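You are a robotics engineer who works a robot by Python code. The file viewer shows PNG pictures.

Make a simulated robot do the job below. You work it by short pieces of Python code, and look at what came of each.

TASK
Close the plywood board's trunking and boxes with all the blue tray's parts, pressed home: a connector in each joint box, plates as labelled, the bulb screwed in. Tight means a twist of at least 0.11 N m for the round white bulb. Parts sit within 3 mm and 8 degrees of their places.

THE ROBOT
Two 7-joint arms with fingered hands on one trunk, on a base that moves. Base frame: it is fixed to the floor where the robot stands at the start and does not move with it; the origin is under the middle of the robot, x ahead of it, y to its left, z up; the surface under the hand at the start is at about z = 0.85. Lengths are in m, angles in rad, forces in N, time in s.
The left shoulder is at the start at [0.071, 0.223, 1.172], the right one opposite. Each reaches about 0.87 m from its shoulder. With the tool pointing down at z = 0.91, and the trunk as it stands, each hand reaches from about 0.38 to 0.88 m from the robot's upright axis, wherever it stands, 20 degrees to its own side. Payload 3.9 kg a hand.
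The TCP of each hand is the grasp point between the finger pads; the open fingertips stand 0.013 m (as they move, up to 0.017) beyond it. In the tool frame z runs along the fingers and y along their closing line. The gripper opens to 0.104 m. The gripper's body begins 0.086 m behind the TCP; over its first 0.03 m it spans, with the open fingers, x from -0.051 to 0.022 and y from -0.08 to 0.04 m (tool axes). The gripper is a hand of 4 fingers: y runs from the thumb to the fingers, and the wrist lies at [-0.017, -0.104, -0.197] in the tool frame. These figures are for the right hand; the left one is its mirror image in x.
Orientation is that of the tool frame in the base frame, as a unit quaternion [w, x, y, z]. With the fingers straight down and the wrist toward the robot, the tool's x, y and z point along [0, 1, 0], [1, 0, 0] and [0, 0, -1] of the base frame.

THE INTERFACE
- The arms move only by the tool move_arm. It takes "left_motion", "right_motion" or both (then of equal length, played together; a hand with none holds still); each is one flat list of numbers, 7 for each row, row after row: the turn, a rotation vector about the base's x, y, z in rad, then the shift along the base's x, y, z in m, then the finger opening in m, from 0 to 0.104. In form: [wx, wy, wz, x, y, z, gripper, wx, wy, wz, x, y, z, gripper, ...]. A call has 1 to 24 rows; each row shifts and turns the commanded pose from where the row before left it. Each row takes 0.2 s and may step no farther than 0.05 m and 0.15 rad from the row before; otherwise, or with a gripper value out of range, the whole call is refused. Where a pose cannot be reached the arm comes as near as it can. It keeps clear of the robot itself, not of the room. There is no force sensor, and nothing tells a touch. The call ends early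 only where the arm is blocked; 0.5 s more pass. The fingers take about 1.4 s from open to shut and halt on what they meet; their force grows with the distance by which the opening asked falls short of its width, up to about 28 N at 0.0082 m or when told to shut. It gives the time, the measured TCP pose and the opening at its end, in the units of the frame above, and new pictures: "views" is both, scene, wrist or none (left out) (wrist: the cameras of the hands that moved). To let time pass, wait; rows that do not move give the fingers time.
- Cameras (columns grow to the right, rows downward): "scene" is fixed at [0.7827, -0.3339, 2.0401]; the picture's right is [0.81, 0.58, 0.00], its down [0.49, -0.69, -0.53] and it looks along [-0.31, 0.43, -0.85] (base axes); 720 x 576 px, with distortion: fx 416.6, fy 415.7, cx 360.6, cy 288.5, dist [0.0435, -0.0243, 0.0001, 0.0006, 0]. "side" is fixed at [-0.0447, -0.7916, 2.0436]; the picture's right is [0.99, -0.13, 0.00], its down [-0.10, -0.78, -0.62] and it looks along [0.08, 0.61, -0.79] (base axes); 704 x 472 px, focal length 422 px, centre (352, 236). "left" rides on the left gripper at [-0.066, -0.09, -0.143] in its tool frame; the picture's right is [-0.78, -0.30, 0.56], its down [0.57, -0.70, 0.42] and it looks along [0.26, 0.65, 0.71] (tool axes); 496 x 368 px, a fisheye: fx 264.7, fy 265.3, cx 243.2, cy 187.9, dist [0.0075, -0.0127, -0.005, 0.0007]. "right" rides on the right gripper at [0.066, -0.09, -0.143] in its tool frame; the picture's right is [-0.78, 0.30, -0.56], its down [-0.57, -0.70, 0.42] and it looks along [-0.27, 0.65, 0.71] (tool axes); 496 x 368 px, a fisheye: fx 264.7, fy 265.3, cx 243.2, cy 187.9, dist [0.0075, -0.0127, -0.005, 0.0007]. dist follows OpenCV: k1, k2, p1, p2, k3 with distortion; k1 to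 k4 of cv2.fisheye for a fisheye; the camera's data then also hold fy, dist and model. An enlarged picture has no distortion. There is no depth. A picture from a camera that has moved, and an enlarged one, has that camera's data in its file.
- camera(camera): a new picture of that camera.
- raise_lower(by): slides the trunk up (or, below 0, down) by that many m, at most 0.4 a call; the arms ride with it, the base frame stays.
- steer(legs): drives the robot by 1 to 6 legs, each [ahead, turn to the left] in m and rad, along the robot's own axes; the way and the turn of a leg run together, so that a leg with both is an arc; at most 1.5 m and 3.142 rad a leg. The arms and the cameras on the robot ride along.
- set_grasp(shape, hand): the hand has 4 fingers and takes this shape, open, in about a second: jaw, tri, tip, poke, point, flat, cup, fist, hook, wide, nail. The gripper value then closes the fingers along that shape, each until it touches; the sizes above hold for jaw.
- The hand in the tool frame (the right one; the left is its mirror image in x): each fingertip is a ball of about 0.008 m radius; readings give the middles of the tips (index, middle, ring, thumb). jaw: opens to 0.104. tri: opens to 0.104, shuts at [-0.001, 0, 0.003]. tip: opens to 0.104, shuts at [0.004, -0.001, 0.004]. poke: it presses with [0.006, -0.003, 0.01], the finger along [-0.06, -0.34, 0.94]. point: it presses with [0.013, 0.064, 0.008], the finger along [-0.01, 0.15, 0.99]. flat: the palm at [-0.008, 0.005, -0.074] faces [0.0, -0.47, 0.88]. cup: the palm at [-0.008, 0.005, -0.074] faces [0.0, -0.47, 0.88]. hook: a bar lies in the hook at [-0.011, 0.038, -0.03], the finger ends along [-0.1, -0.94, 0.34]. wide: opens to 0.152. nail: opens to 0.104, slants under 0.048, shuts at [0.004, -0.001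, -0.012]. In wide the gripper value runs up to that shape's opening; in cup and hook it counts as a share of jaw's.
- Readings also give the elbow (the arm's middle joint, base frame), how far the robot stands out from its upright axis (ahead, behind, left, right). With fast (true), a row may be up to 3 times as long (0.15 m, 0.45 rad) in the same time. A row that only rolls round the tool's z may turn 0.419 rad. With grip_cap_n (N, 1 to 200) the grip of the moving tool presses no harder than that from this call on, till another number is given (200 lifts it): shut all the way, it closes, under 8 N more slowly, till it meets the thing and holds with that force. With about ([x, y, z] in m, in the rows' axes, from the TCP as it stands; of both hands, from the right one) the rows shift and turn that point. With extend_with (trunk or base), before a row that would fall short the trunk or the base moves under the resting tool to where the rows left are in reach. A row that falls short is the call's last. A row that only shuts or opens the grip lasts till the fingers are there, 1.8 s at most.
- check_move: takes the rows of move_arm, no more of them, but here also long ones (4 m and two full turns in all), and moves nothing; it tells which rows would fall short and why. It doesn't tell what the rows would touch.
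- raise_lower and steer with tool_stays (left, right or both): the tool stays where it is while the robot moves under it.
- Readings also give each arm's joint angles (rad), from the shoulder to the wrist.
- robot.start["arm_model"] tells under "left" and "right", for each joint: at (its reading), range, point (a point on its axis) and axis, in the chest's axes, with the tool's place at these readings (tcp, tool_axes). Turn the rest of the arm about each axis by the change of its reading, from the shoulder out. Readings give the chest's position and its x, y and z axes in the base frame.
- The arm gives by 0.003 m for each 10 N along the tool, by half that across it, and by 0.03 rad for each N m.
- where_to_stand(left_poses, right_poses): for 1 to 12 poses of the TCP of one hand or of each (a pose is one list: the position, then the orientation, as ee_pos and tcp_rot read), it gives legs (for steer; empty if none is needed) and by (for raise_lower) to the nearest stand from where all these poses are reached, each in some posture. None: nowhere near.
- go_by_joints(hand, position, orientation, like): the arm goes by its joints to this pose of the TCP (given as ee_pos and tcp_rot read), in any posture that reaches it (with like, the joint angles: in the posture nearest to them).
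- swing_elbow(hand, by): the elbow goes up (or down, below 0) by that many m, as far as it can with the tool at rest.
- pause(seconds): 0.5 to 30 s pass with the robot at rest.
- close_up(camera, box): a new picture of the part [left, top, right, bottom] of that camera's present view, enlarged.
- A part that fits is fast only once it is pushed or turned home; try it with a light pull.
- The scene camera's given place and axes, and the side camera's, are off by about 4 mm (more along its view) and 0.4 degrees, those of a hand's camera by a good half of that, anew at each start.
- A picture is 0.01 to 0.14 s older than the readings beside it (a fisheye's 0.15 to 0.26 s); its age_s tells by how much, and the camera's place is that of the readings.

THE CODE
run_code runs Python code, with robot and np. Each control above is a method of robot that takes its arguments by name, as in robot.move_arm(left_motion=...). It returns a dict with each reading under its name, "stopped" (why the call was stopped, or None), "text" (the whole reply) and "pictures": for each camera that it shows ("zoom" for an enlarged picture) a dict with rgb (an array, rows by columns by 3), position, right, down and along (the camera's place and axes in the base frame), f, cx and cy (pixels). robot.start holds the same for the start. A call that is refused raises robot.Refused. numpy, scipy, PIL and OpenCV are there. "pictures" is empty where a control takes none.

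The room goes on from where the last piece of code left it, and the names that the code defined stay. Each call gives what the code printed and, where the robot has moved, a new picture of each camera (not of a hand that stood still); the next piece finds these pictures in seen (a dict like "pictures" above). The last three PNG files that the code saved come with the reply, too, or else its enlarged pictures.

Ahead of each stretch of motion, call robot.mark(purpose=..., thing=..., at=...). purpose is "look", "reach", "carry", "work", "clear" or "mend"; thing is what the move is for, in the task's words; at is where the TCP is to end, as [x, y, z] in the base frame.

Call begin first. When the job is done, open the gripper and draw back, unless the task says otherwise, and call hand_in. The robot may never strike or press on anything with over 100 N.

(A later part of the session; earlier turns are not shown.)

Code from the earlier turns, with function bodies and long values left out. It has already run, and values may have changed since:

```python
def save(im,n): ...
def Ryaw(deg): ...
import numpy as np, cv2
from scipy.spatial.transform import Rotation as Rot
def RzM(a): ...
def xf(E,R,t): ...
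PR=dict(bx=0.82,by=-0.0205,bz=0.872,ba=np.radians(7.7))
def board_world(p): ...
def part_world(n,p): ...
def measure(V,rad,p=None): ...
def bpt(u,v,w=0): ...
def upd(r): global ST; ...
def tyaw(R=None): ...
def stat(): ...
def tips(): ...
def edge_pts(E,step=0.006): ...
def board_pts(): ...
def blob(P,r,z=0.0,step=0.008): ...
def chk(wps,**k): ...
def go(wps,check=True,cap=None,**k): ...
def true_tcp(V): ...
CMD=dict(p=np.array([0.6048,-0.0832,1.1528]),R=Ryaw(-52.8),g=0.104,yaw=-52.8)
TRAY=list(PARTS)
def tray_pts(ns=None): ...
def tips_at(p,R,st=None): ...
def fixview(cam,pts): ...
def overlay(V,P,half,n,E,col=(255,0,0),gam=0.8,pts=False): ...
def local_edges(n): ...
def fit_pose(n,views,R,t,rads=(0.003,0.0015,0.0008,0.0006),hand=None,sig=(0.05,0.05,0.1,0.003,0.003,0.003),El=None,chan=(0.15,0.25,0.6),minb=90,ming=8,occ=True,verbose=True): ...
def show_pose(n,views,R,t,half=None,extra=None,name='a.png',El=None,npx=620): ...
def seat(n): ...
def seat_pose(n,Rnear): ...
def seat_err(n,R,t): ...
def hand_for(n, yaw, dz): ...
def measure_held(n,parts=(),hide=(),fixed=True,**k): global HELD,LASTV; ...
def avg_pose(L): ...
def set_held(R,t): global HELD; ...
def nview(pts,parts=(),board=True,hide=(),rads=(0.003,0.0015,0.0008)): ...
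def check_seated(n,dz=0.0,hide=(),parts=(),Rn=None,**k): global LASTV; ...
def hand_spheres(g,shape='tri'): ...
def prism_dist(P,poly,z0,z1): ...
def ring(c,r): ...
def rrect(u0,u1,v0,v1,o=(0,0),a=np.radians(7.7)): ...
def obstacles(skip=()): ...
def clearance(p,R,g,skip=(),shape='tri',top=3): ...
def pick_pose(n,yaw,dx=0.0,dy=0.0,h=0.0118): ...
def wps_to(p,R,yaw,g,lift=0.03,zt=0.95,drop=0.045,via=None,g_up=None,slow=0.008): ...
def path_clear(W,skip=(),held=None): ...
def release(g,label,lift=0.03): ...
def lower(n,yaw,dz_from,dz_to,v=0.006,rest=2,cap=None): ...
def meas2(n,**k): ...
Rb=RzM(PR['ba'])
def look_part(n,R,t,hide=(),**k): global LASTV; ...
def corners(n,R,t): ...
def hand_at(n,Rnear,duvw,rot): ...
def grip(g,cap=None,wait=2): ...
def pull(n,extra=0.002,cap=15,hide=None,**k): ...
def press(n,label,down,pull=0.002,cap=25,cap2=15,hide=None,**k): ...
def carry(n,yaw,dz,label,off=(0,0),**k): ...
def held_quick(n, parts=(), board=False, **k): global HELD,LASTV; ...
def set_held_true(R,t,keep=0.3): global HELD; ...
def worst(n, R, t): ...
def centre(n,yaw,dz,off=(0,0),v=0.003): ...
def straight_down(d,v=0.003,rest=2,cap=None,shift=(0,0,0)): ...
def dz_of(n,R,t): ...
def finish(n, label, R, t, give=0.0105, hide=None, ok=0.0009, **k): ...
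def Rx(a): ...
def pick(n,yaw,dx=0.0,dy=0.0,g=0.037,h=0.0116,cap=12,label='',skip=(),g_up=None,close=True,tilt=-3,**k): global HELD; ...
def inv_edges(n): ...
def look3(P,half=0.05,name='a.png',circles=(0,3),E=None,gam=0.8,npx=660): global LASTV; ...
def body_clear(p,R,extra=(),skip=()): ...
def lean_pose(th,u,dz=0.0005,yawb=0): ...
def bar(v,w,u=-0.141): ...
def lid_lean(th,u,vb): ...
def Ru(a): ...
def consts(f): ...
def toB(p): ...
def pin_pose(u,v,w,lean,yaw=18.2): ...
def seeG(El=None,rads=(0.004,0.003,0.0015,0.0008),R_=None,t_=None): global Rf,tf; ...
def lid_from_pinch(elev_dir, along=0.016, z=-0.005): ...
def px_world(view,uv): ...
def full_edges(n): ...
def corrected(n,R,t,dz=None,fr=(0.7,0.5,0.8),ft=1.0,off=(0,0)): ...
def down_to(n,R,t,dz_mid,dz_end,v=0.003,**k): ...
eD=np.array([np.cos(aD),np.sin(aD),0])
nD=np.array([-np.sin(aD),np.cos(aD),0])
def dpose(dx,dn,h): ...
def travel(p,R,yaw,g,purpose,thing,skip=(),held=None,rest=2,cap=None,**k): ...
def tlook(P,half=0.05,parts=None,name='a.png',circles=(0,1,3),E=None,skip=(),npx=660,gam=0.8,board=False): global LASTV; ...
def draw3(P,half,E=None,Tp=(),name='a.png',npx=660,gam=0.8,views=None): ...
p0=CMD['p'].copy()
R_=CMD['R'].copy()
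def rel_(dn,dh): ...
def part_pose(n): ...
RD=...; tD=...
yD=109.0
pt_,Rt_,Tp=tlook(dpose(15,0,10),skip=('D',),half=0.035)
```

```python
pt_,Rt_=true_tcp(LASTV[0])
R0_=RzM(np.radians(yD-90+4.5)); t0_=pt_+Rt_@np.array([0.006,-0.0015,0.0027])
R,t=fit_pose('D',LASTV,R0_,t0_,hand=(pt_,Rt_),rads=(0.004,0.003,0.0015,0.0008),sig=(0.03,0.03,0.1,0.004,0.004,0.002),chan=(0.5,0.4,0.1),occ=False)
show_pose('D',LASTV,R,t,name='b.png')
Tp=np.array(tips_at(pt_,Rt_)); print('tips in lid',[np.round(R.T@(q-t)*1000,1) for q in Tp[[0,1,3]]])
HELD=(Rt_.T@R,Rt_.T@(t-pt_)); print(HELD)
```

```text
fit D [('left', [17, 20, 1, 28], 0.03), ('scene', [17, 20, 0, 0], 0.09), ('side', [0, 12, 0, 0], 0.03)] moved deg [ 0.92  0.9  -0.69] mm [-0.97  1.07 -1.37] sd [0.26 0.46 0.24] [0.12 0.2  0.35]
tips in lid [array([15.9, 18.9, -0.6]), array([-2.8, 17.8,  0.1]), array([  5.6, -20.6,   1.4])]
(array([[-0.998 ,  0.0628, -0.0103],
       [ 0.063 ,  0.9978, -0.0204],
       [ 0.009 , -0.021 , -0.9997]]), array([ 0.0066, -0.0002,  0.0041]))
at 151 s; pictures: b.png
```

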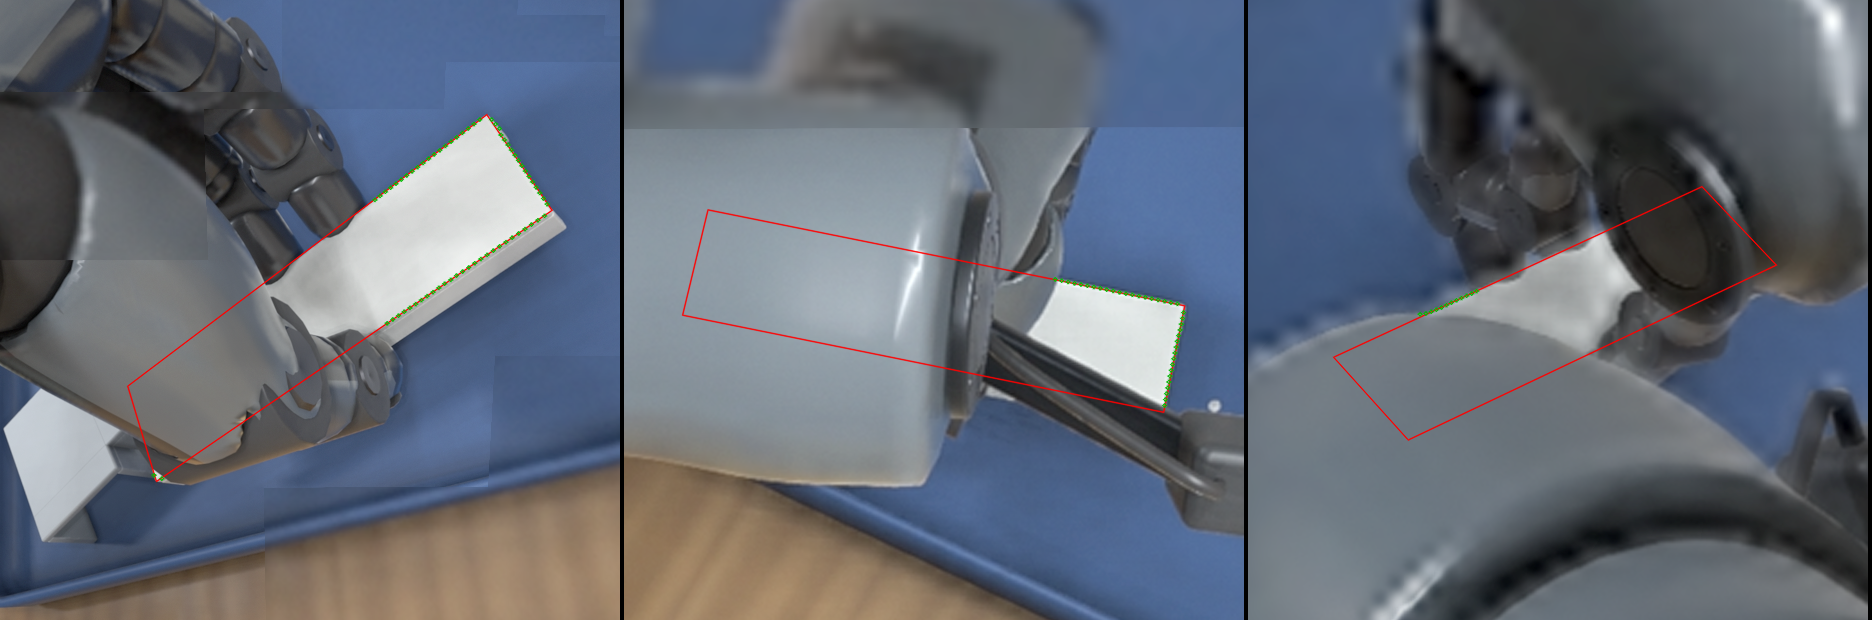

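```python
def inhand(n,H,El=None,rads=(0.003,0.0015,0.0008),sig=(0.03,0.03,0.1,0.004,0.004,0.002),chan=(0.5,0.4,0.1),name='b.png',parts=None,board=False,**k):
    global LASTV
    R=CMD['R']@H[0]; t=CMD['p']+CMD['R']@H[1]
    El_=El if El is not None else local_edges(n)
    pe=edge_pts(xf(El_,R,t))
    parts=[m for m in (TRAY if parts is None else parts) if m not in('c1','c2')]
    pts=np.concatenate([pe,blob(t,0.02)]+([tray_pts(parts)] if parts else [])+([board_pts()] if board else []))
    V=nview(pts,parts=parts,board=board); p,Rt=true_tcp(V)
    LASTV=[V,fixview('scene',pe),fixview('side',pe)]
    R,t=fit_pose(n,LASTV,Rt@H[0],p+Rt@H[1],hand=(p,Rt),rads=rads,sig=sig,chan=chan,El=El,**k)
    show_pose(n,LASTV,R,t,El=El,name=name)
    H2=(Rt.T@R,Rt.T@(t-p))
    print('  in hand',np.round(H2[1]*1000,2),'change mm',np.round((H2[1]-H[1])*1000,2),'deg',np.round(np.degrees(Rot.from_matrix(H2[0]@H[0].T).as_rotvec()),2))
    return H2,R,t
upd(robot.pause(seconds=1.2)); stat(); tips()
H2,R,t=inhand('D',HELD,occ=False)
```

```text
t 152.1 tcp [512.8 188.1 888.2] yaw 109.11 tilt [0.11 0.02] gap 22.0 q [-0.96  0.9   0.27  2.34  0.78 -1.97  3.  ] elbow [0.3  0.34 1.18] chest z 1.269
tips [[-8.1, 19.7, 4.4], [10.5, 17.4, 3.6], [30.4, -2.9, -64.0], [-0.3, -20.4, 3.1]]
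L63 354 med 0.148 d [-0.49 -1.66 -3.27  1.04 -2.11  2.01]
L63 seen-cmd [ 0.61  2.83 -1.12] rot [ 1.6 -0.3  3.3]
 fit D [('left', [17, 20, 1, 27], 0.03), ('scene', [17, 20, 0, 0], 0.05), ('side', [0, 12, 0, 0], 0.02)] moved deg [-0.35 -0.69 -0.18] mm [ 0.19 -0.28  0.39] sd [0.25 0.43 0.23] [0.12 0.19 0.35]
  in hand [ 6.48 -0.49  3.67] change mm [-0.09 -0.33 -0.39] deg [ 0.55 -0.54  0.18]
at 152 s; pictures: scene, side, b.png
```

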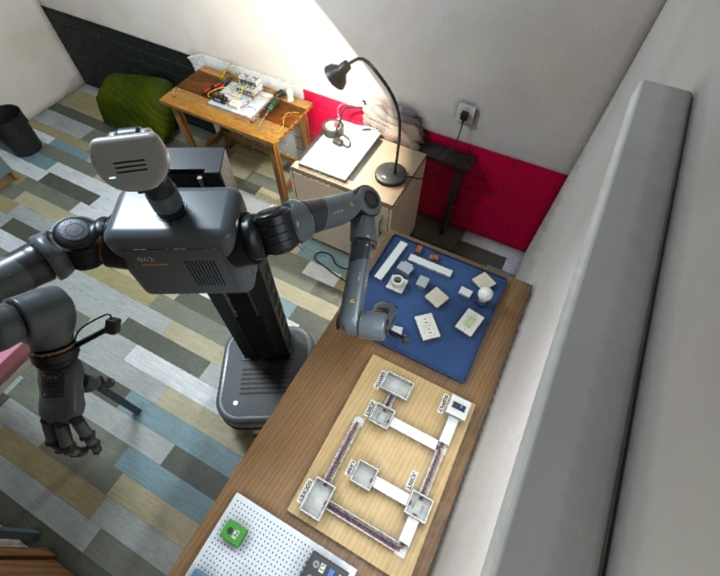

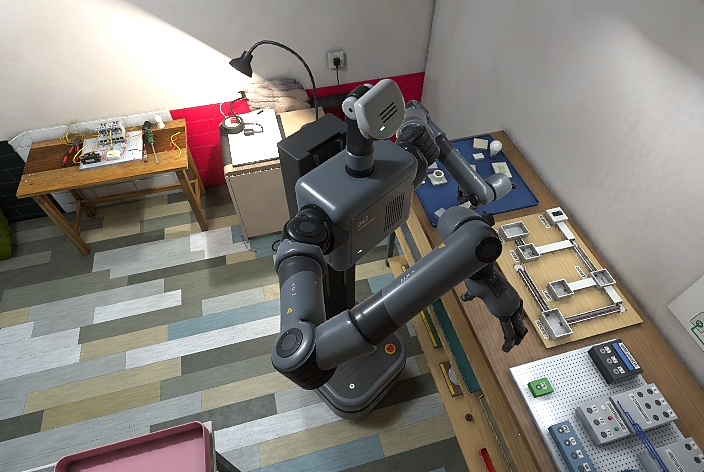

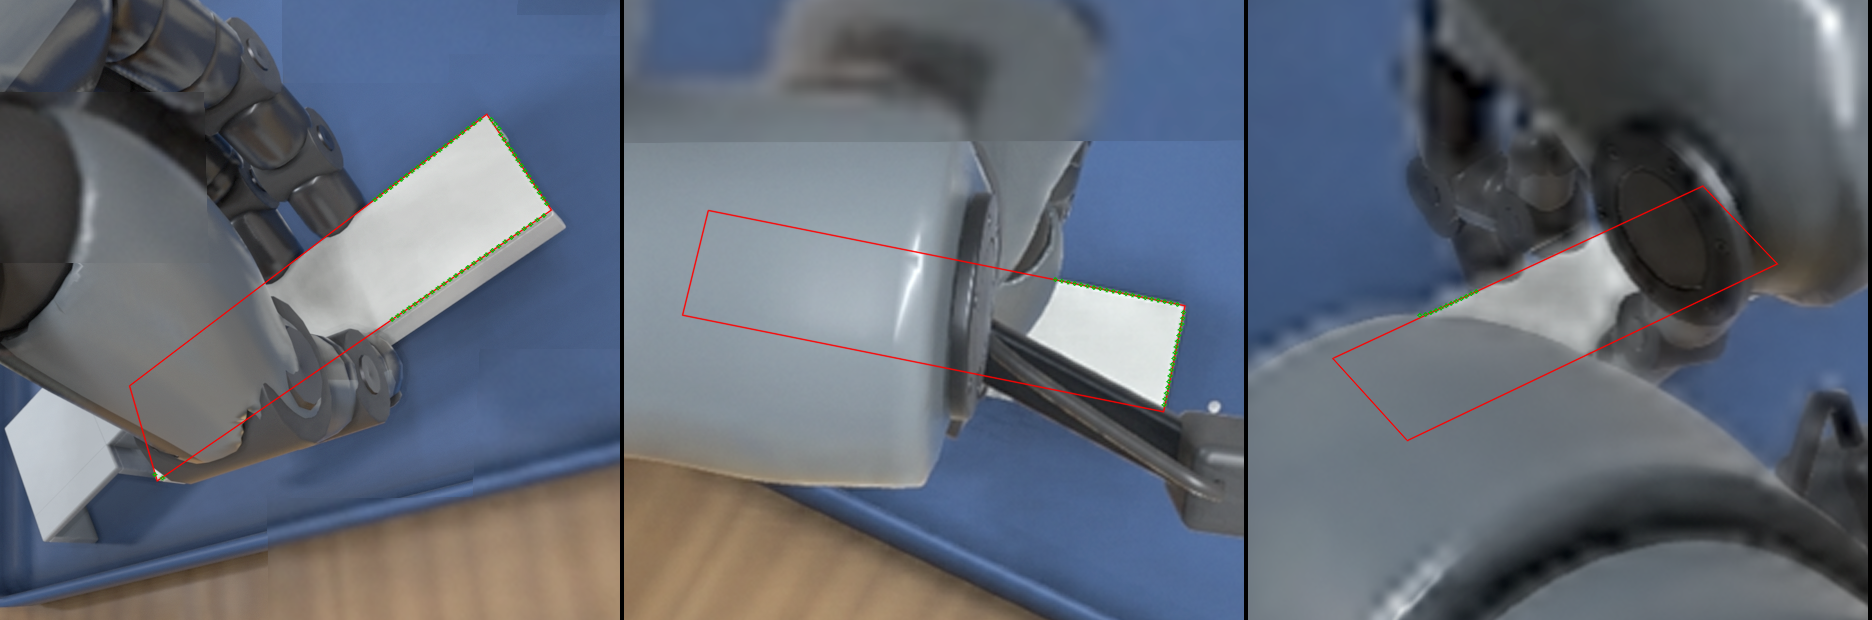

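```python
HELD=H2
p_,R_=hand_for('D',7.7,0.014); p_=p_+Rb@np.array([0,0.004,0]); y_=tyaw(R_) if False else np.degrees(np.arctan2(R_[1,1],R_[0,1]))
W=wps_to(p_,R_,y_,0.0,lift=0.02,zt=0.922,drop=0.026); path_clear(W,held='D'); print(y_,chk(W,vmax=0.032))
robot.mark(purpose='carry',thing='trunking lid D (tee to joint box)',at=[float(x) for x in p_])
go(W,check=False,rest=2,vmax=0.032,wmax=0.12)
tips()
out=measure_held('D'); R,t=out; seat_err('D',R,t); worst('D',R,t)
```

```text
rows 19 16 34 43 42 24 20 20 20 20 20 20 30 30 30 22 8:J2 5:J2 4:runC 4:runC
4.262489926341192 True
t 157.1 tcp [837.7 -91.  895.6] yaw 4.30 tilt [-0.19  0.64] gap 21.9 q [ 0.19  1.27 -0.52  1.52  0.61 -1.05  1.44] elbow [0.51 0.17 1.18] chest z 1.270
   read-cmd [-0.6  2.6 -1.6] dyaw 0.03
tips [[-8.1, 19.7, 4.4], [10.5, 17.4, 3.6], [30.4, -2.9, -64.0], [-0.3, -20.4, 3.1]]
L64 284 med 0.036 d [-3.96 -3.68 -6.48 -1.47  0.54  0.97]
L64 seen-cmd [ 0.58  1.73 -0.12] rot [-0.3 -0.8  8.4]
 fit D [('left', [17, 23, 0, 26], 0.06), ('scene', [1, 21, 0, 14], 0.17), ('side', [17, 9, 17, 26], 0.1)] moved deg [-1.39  1.46 -0.23] mm [-1.46 -0.31  1.82] sd [0.15 0.25 0.13] [0.11 0.06 0.14]
  in hand [ 7.96 -1.34  1.99] tilt deg [1.24 0.9 ]
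  D off seat (u,v,w) mm [-0.74  5.53 15.7 ] rot (u,v,w) deg [-1.2   1.6   0.25]
  bottom corner errors u -1.28..-0.75 v 5.25..5.39 w 14.2..17.3
at 157 s; pictures: scene, left, side, a.png
```

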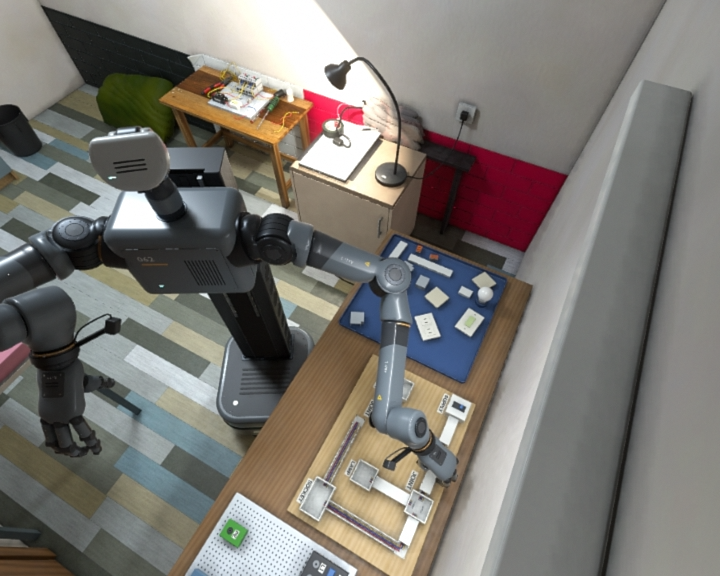

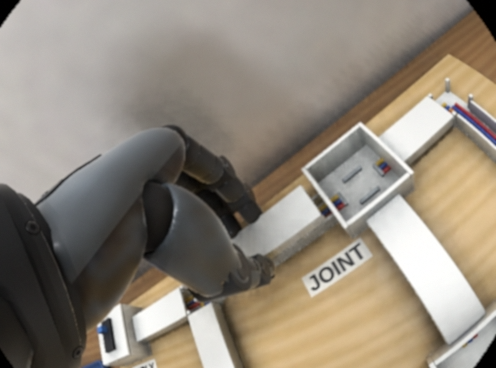

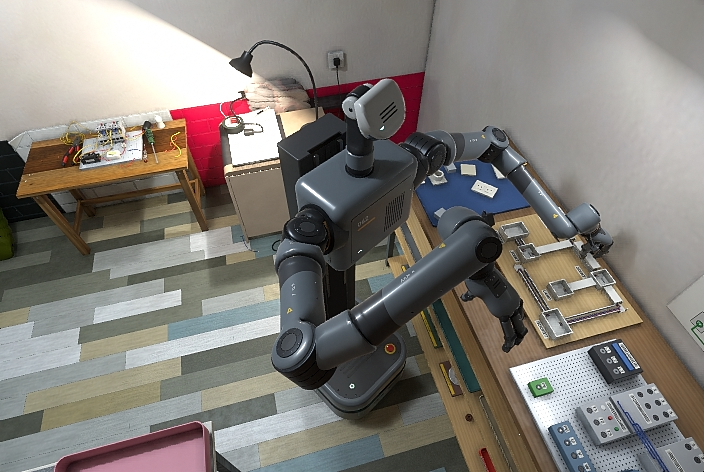

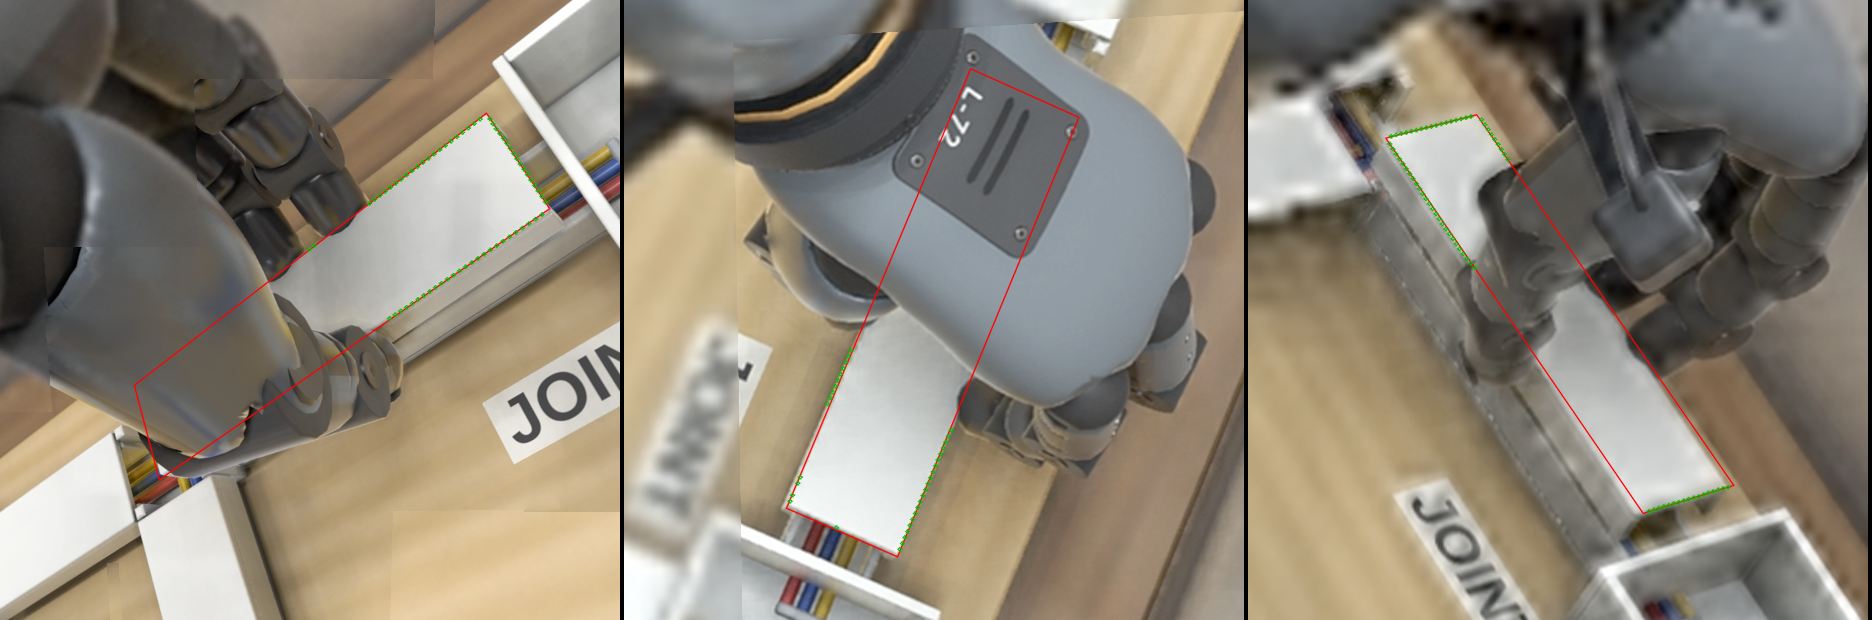

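```python
p1,R1=corrected('D',R,t,0.012,fr=(0.9,0.6,0.8))
go([(p1,R1,0.0,0.004,CMD['yaw'])],rest=2,blend=False)
R,t=measure_held('D'); seat_err('D',R,t); worst('D',R,t)
```

```text
t 158.0 tcp [840.  -97.2 892.6] yaw 4.13 tilt [ 1.23 -0.36] gap 21.9 q [ 0.22  1.25 -0.55  1.5   0.57 -1.07  1.44] elbow [0.51 0.16 1.18] chest z 1.270
   read-cmd [ 0.2  1.9 -0.8] dyaw 0.06
L65 287 med 0.048 d [-0.82 -3.92 -0.36 -0.68  2.1   0.91]
L65 seen-cmd [-0.81  1.94 -1.14] rot [ 2.9 -1.5  2.4]
 fit D [('left', [15, 20, 0, 27], 0.08), ('scene', [17, 9, 0, 26], 0.11), ('side', [0, 11, 16, 40], 0.16)] moved deg [ 1.22 -0.89 -1.3 ] mm [ 1.54 -1.41 -1.99] sd [0.17 0.26 0.15] [0.11 0.06 0.14]
  in hand [ 8.37 -0.61  5.11] tilt deg [-0.07 -0.19]
  D off seat (u,v,w) mm [0.78 0.43 8.88] rot (u,v,w) deg [ 1.13 -0.52 -1.1 ]
  bottom corner errors u -0.20..1.95 v 0.34..0.91 w 7.7..10.1
at 158 s; pictures: scene, left, side, a.png
```

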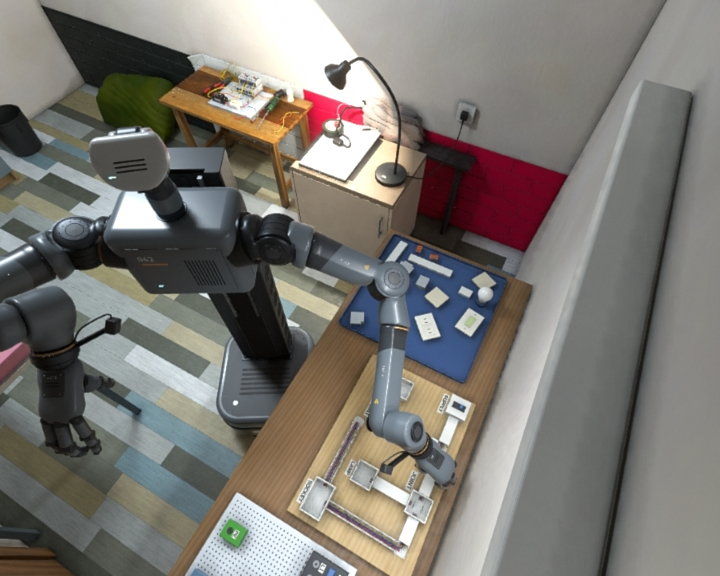

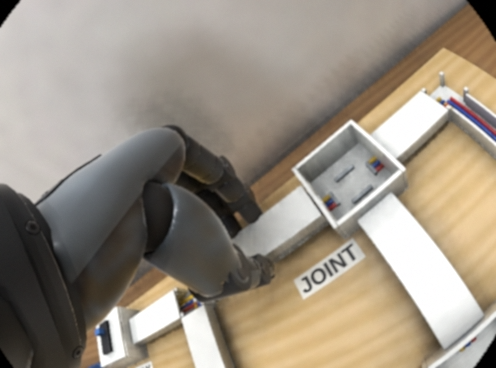

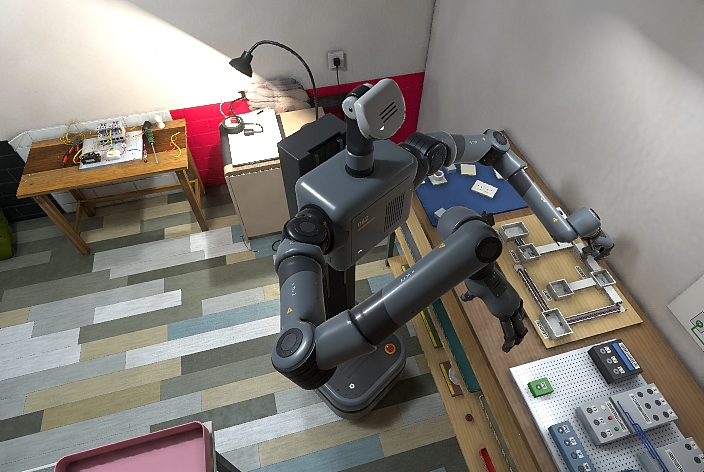

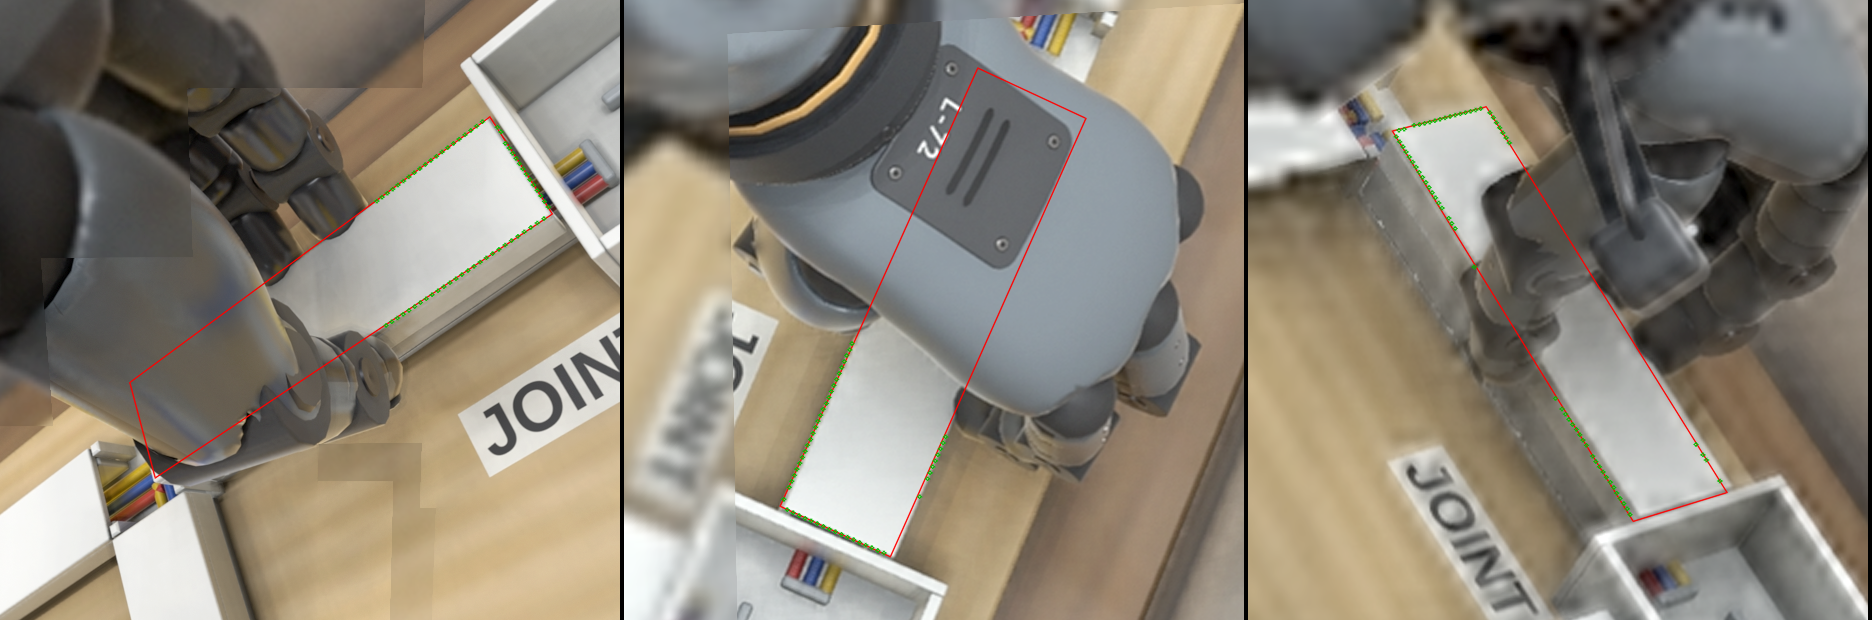

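```python
pt_,Rt_=true_tcp(LASTV[0])
res_=[]
for Hh in [H2,(H2[0],np.array([0.00796,-0.00134,0.00199])),(H2[0],np.array([0.0075,-0.001,0.003]))]:
  for rads,ch in [((0.0015,0.001,0.0007,0.0006),(0,0.1,0.9)),((0.002,0.001,0.0007),(0.33,0.34,0.33))]:
    R,t=fit_pose('D',LASTV,Rt_@Hh[0],pt_+Rt_@Hh[1],hand=(pt_,Rt_),rads=rads,chan=ch); seat_err('D',R,t); res_.append((R,t))
R,t=res_[2]
show_pose('D',LASTV,R,t,name='a.png')
draw3(bpt(0,-0.115,0.026),0.025,xf(local_edges('D'),R,t),name='b.png')
```

```text
fit D [('left', [15, 20, 0, 27], 0.08), ('scene', [17, 9, 0, 27], 0.1), ('side', [0, 10, 16, 40], 0.16)] moved deg [-0.14  0.46 -1.  ] mm [ 0.58 -0.03 -0.31] sd [0.17 0.26 0.15] [0.11 0.06 0.14]
  D off seat (u,v,w) mm [0.78 0.44 8.85] rot (u,v,w) deg [ 1.14 -0.6  -1.07]
 fit D [('left', [17, 20, 0, 26], 0.09), ('scene', [17, 16, 0, 27], 0.13), ('side', [0, 8, 17, 47], 0.17)] moved deg [-0.12  0.65 -1.03] mm [ 0.61 -0.02 -0.26] sd [0.17 0.26 0.15] [0.11 0.06 0.14]
  D off seat (u,v,w) mm [0.81 0.44 8.91] rot (u,v,w) deg [ 1.18 -0.41 -1.1 ]
 fit D [('left', [17, 20, 0, 29], 0.07), ('scene', [17, 18, 0, 25], 0.17), ('side', [0, 12, 14, 45], 0.21)] moved deg [2.31 0.7  0.81] mm [ 0.59 -1.33 -0.8 ] sd [0.2  0.25 0.14] [0.1  0.06 0.15]
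  D off seat (u,v,w) mm [-0.15  0.64 10.08] rot (u,v,w) deg [ 3.62 -0.67  0.72]
 fit D [('left', [17, 20, 0, 29], 0.07), ('scene', [17, 20, 0, 26], 0.2), ('side', [0, 13, 17, 47], 0.18)] moved deg [2.21 0.84 0.75] mm [ 0.6  -1.34 -0.78] sd [0.19 0.25 0.14] [0.1  0.06 0.14]
  D off seat (u,v,w) mm [-0.13  0.63 10.09] rot (u,v,w) deg [ 3.54 -0.52  0.66]
 fit D [('left', [17, 20, 0, 29], 0.07), ('scene', [17, 18, 0, 25], 0.17), ('side', [0, 12, 16, 42], 0.2)] moved deg [2.15 0.66 0.73] mm [ 0.27 -0.91  0.1 ] sd [0.19 0.25 0.14] [0.1  0.06 0.15]
  D off seat (u,v,w) mm [-0.09  0.63  9.96] rot (u,v,w) deg [ 3.46 -0.69  0.64]
 fit D [('left', [17, 20, 0, 26], 0.09), ('scene', [17, 16, 0, 27], 0.13), ('side', [0, 8, 17, 47], 0.17)] moved deg [-0.12  0.64 -1.03] mm [ 1.19 -0.98 -0.95] sd [0.17 0.26 0.15] [0.11 0.06 0.14]
  D off seat (u,v,w) mm [0.81 0.44 8.91] rot (u,v,w) deg [ 1.19 -0.42 -1.1 ]
at 158 s; pictures: a.png, b.png
```

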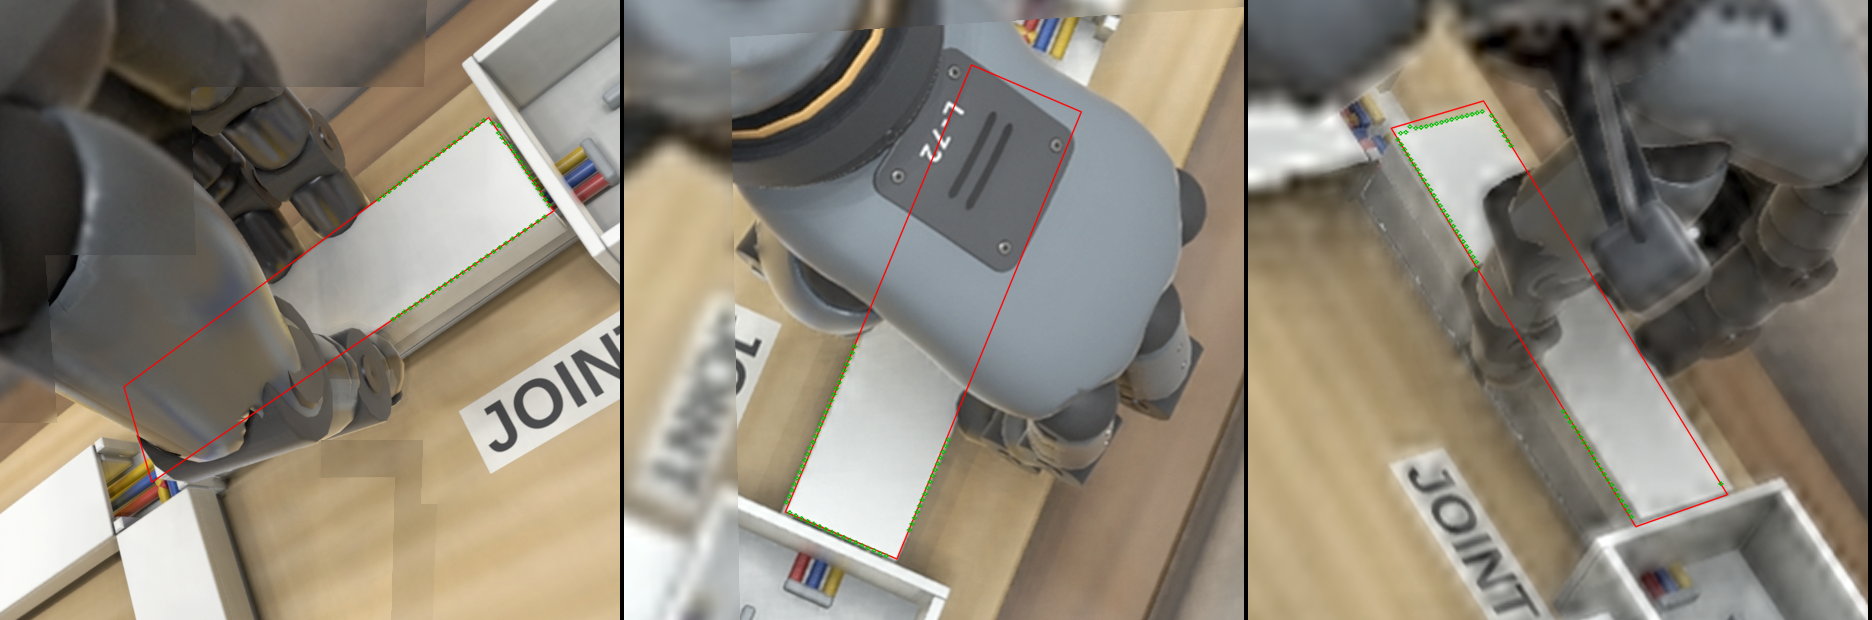

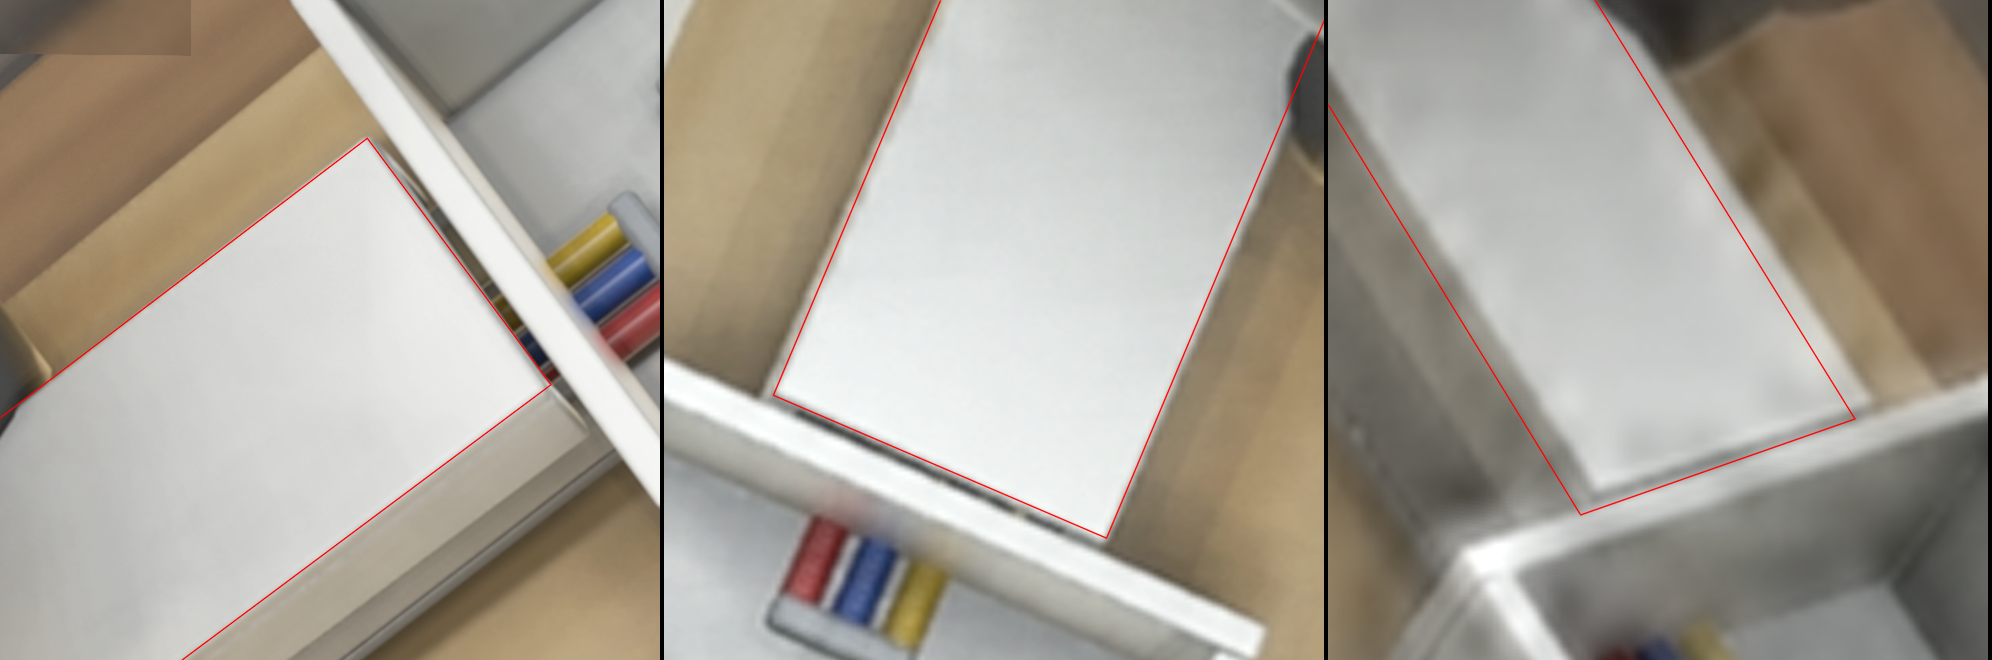

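```python
Rs,ts=seat_pose('D',R); res_=[]
for dz_,u_,v_ in [(11.5,0,0.3),(12.5,-0.7,0),(11,0.3,0.5)]:
    R,t=fit_pose('D',LASTV,Rs,ts+Rb@np.array([u_,v_,dz_])/1000,hand=(pt_,Rt_),rads=(0.001,0.0008,0.0006)); seat_err('D',R,t); res_.append((R,t))
R,t=res_[0]
show_pose('D',LASTV,R,t,name='a.png')
draw3(bpt(0,-0.115,0.026),0.025,xf(local_edges('D'),R,t),name='b.png')
print(Rt_.T@(t-pt_)*1000); worst('D',R,t)
```

```text
fit D [('left', [13, 0, 0, 0], 0.13), ('scene', [17, 21, 0, 26], 0.23), ('side', [17, 28, 16, 52], 0.04)] moved deg [-0.08  0.06 -0.87] mm [ 0.7  -0.06 -1.09] sd [0.16 0.37 0.14] [0.11 0.06 0.14]
  D off seat (u,v,w) mm [ 0.68  0.15 10.41] rot (u,v,w) deg [-0.07  0.07 -0.87]
 fit D [('left', [17, 0, 1, 2], 0.12), ('scene', [17, 20, 0, 25], 0.18), ('side', [17, 28, 8, 52], 0.04)] moved deg [1.61 0.38 0.57] mm [ 0.51  0.46 -1.11] sd [0.18 0.37 0.14] [0.1  0.06 0.14]
  D off seat (u,v,w) mm [-0.13  0.39 11.39] rot (u,v,w) deg [1.64 0.16 0.57]
 fit D [('left', [13, 0, 0, 0], 0.12), ('scene', [17, 21, 0, 25], 0.23), ('side', [17, 28, 16, 52], 0.04)] moved deg [-0.07  0.06 -0.87] mm [ 0.48 -0.27 -0.65] sd [0.16 0.37 0.14] [0.11 0.06 0.14]
  D off seat (u,v,w) mm [ 0.74  0.17 10.35] rot (u,v,w) deg [-0.06  0.07 -0.87]
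[6.1433 0.0069 2.4206]
  bottom corner errors u -0.18..1.52 v -0.08..0.35 w 10.3..10.5
at 158 s; pictures: a.png, b.png
```

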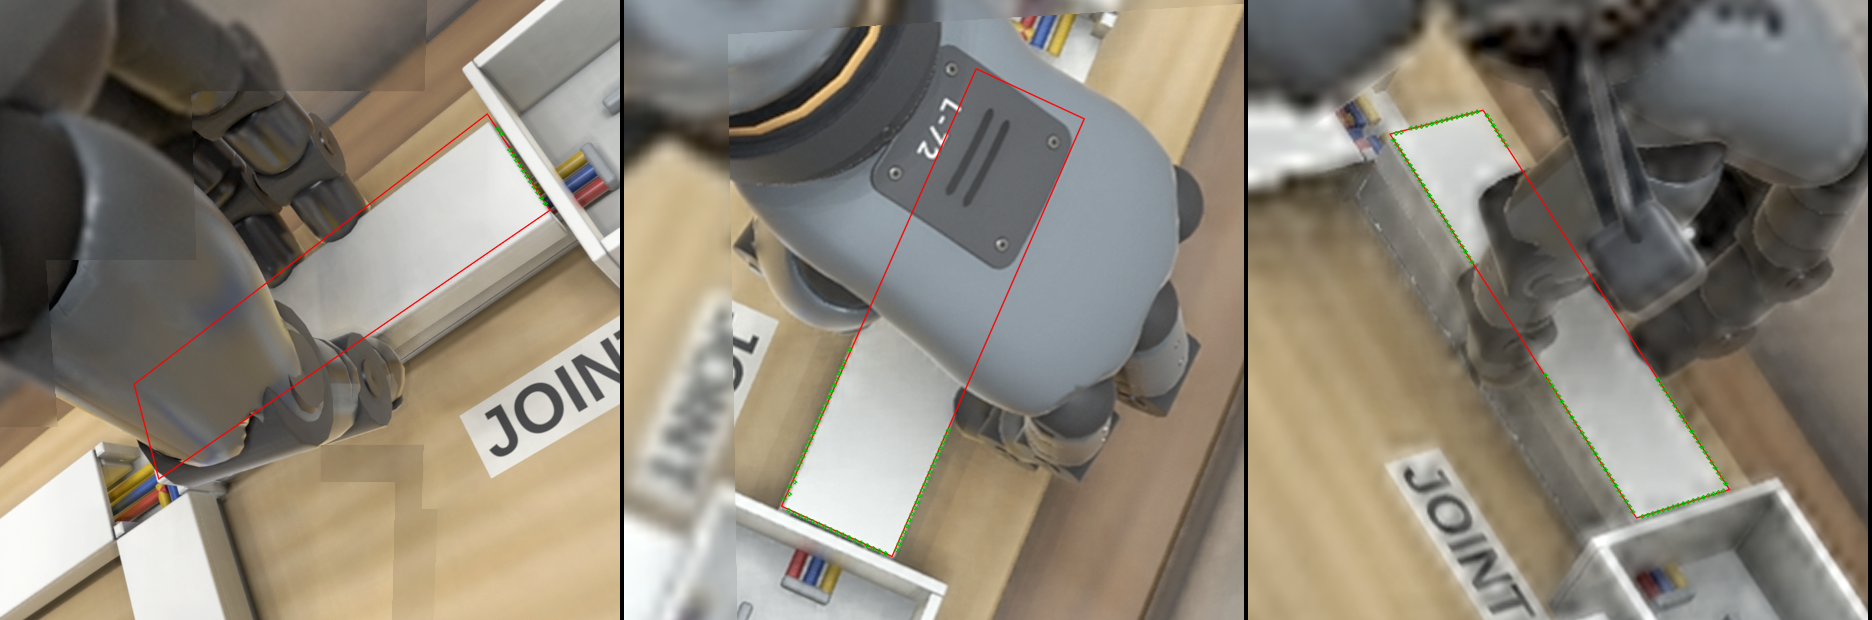

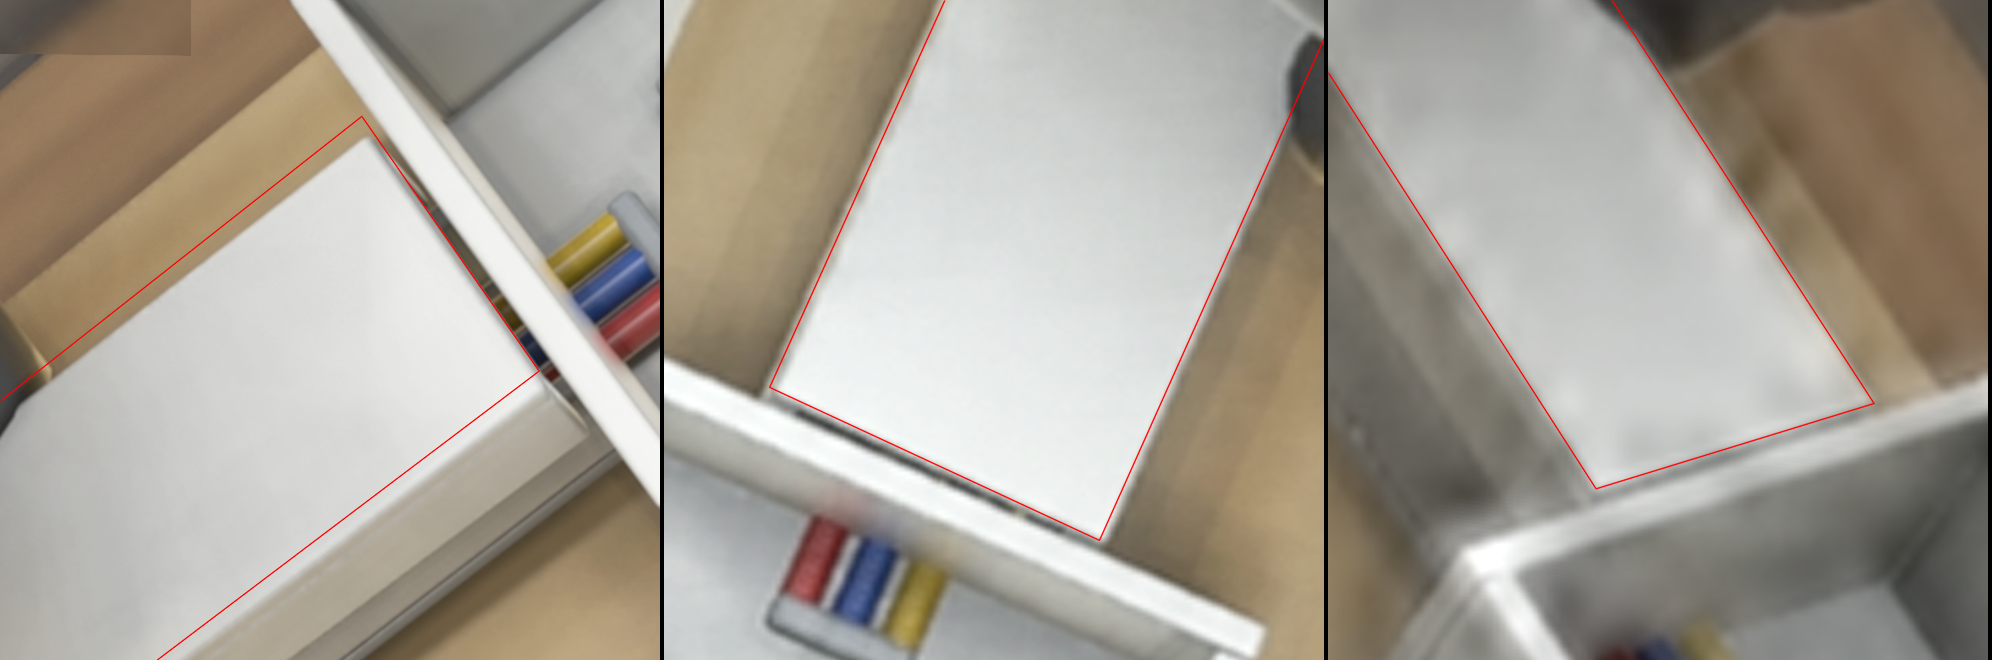

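```python
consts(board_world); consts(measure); 
Eb=board_world(PR); Eb=Eb[0] if isinstance(Eb,tuple) else Eb
pe=edge_pts(xf(local_edges('D'),R,t))
V=nview(np.concatenate([pe,board_pts(),blob(t,0.02)]),hide=('D',))
LASTV=[V,fixview('scene',np.concatenate([pe,blob(bpt(0,-0.14,0.02),0.04)])),fixview('side',np.concatenate([pe,blob(bpt(0,-0.14,0.02),0.04)]))]
draw3(bpt(0,-0.13,0.026),0.04,np.concatenate([np.array(Eb),xf(local_edges('D'),R,t)]),name='b.png')
save(overlay(V,bpt(-0.02,-0.06,0.02),0.15,1100,np.array(Eb),pts=True),'a.png')
```

```text
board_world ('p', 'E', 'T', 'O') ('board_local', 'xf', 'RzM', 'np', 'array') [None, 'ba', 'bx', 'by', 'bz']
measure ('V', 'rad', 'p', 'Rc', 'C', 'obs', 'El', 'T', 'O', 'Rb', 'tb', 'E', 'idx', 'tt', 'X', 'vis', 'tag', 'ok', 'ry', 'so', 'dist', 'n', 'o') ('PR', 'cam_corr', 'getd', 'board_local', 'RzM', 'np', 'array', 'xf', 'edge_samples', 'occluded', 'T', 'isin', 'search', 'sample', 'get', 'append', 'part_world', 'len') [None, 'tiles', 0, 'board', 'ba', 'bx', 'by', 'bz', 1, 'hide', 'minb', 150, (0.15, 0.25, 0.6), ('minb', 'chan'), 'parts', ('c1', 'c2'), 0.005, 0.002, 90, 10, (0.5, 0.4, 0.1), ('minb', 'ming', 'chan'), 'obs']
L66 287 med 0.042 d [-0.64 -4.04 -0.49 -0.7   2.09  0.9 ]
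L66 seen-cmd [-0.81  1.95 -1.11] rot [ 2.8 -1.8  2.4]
at 158 s; pictures: b.png, a.png
```

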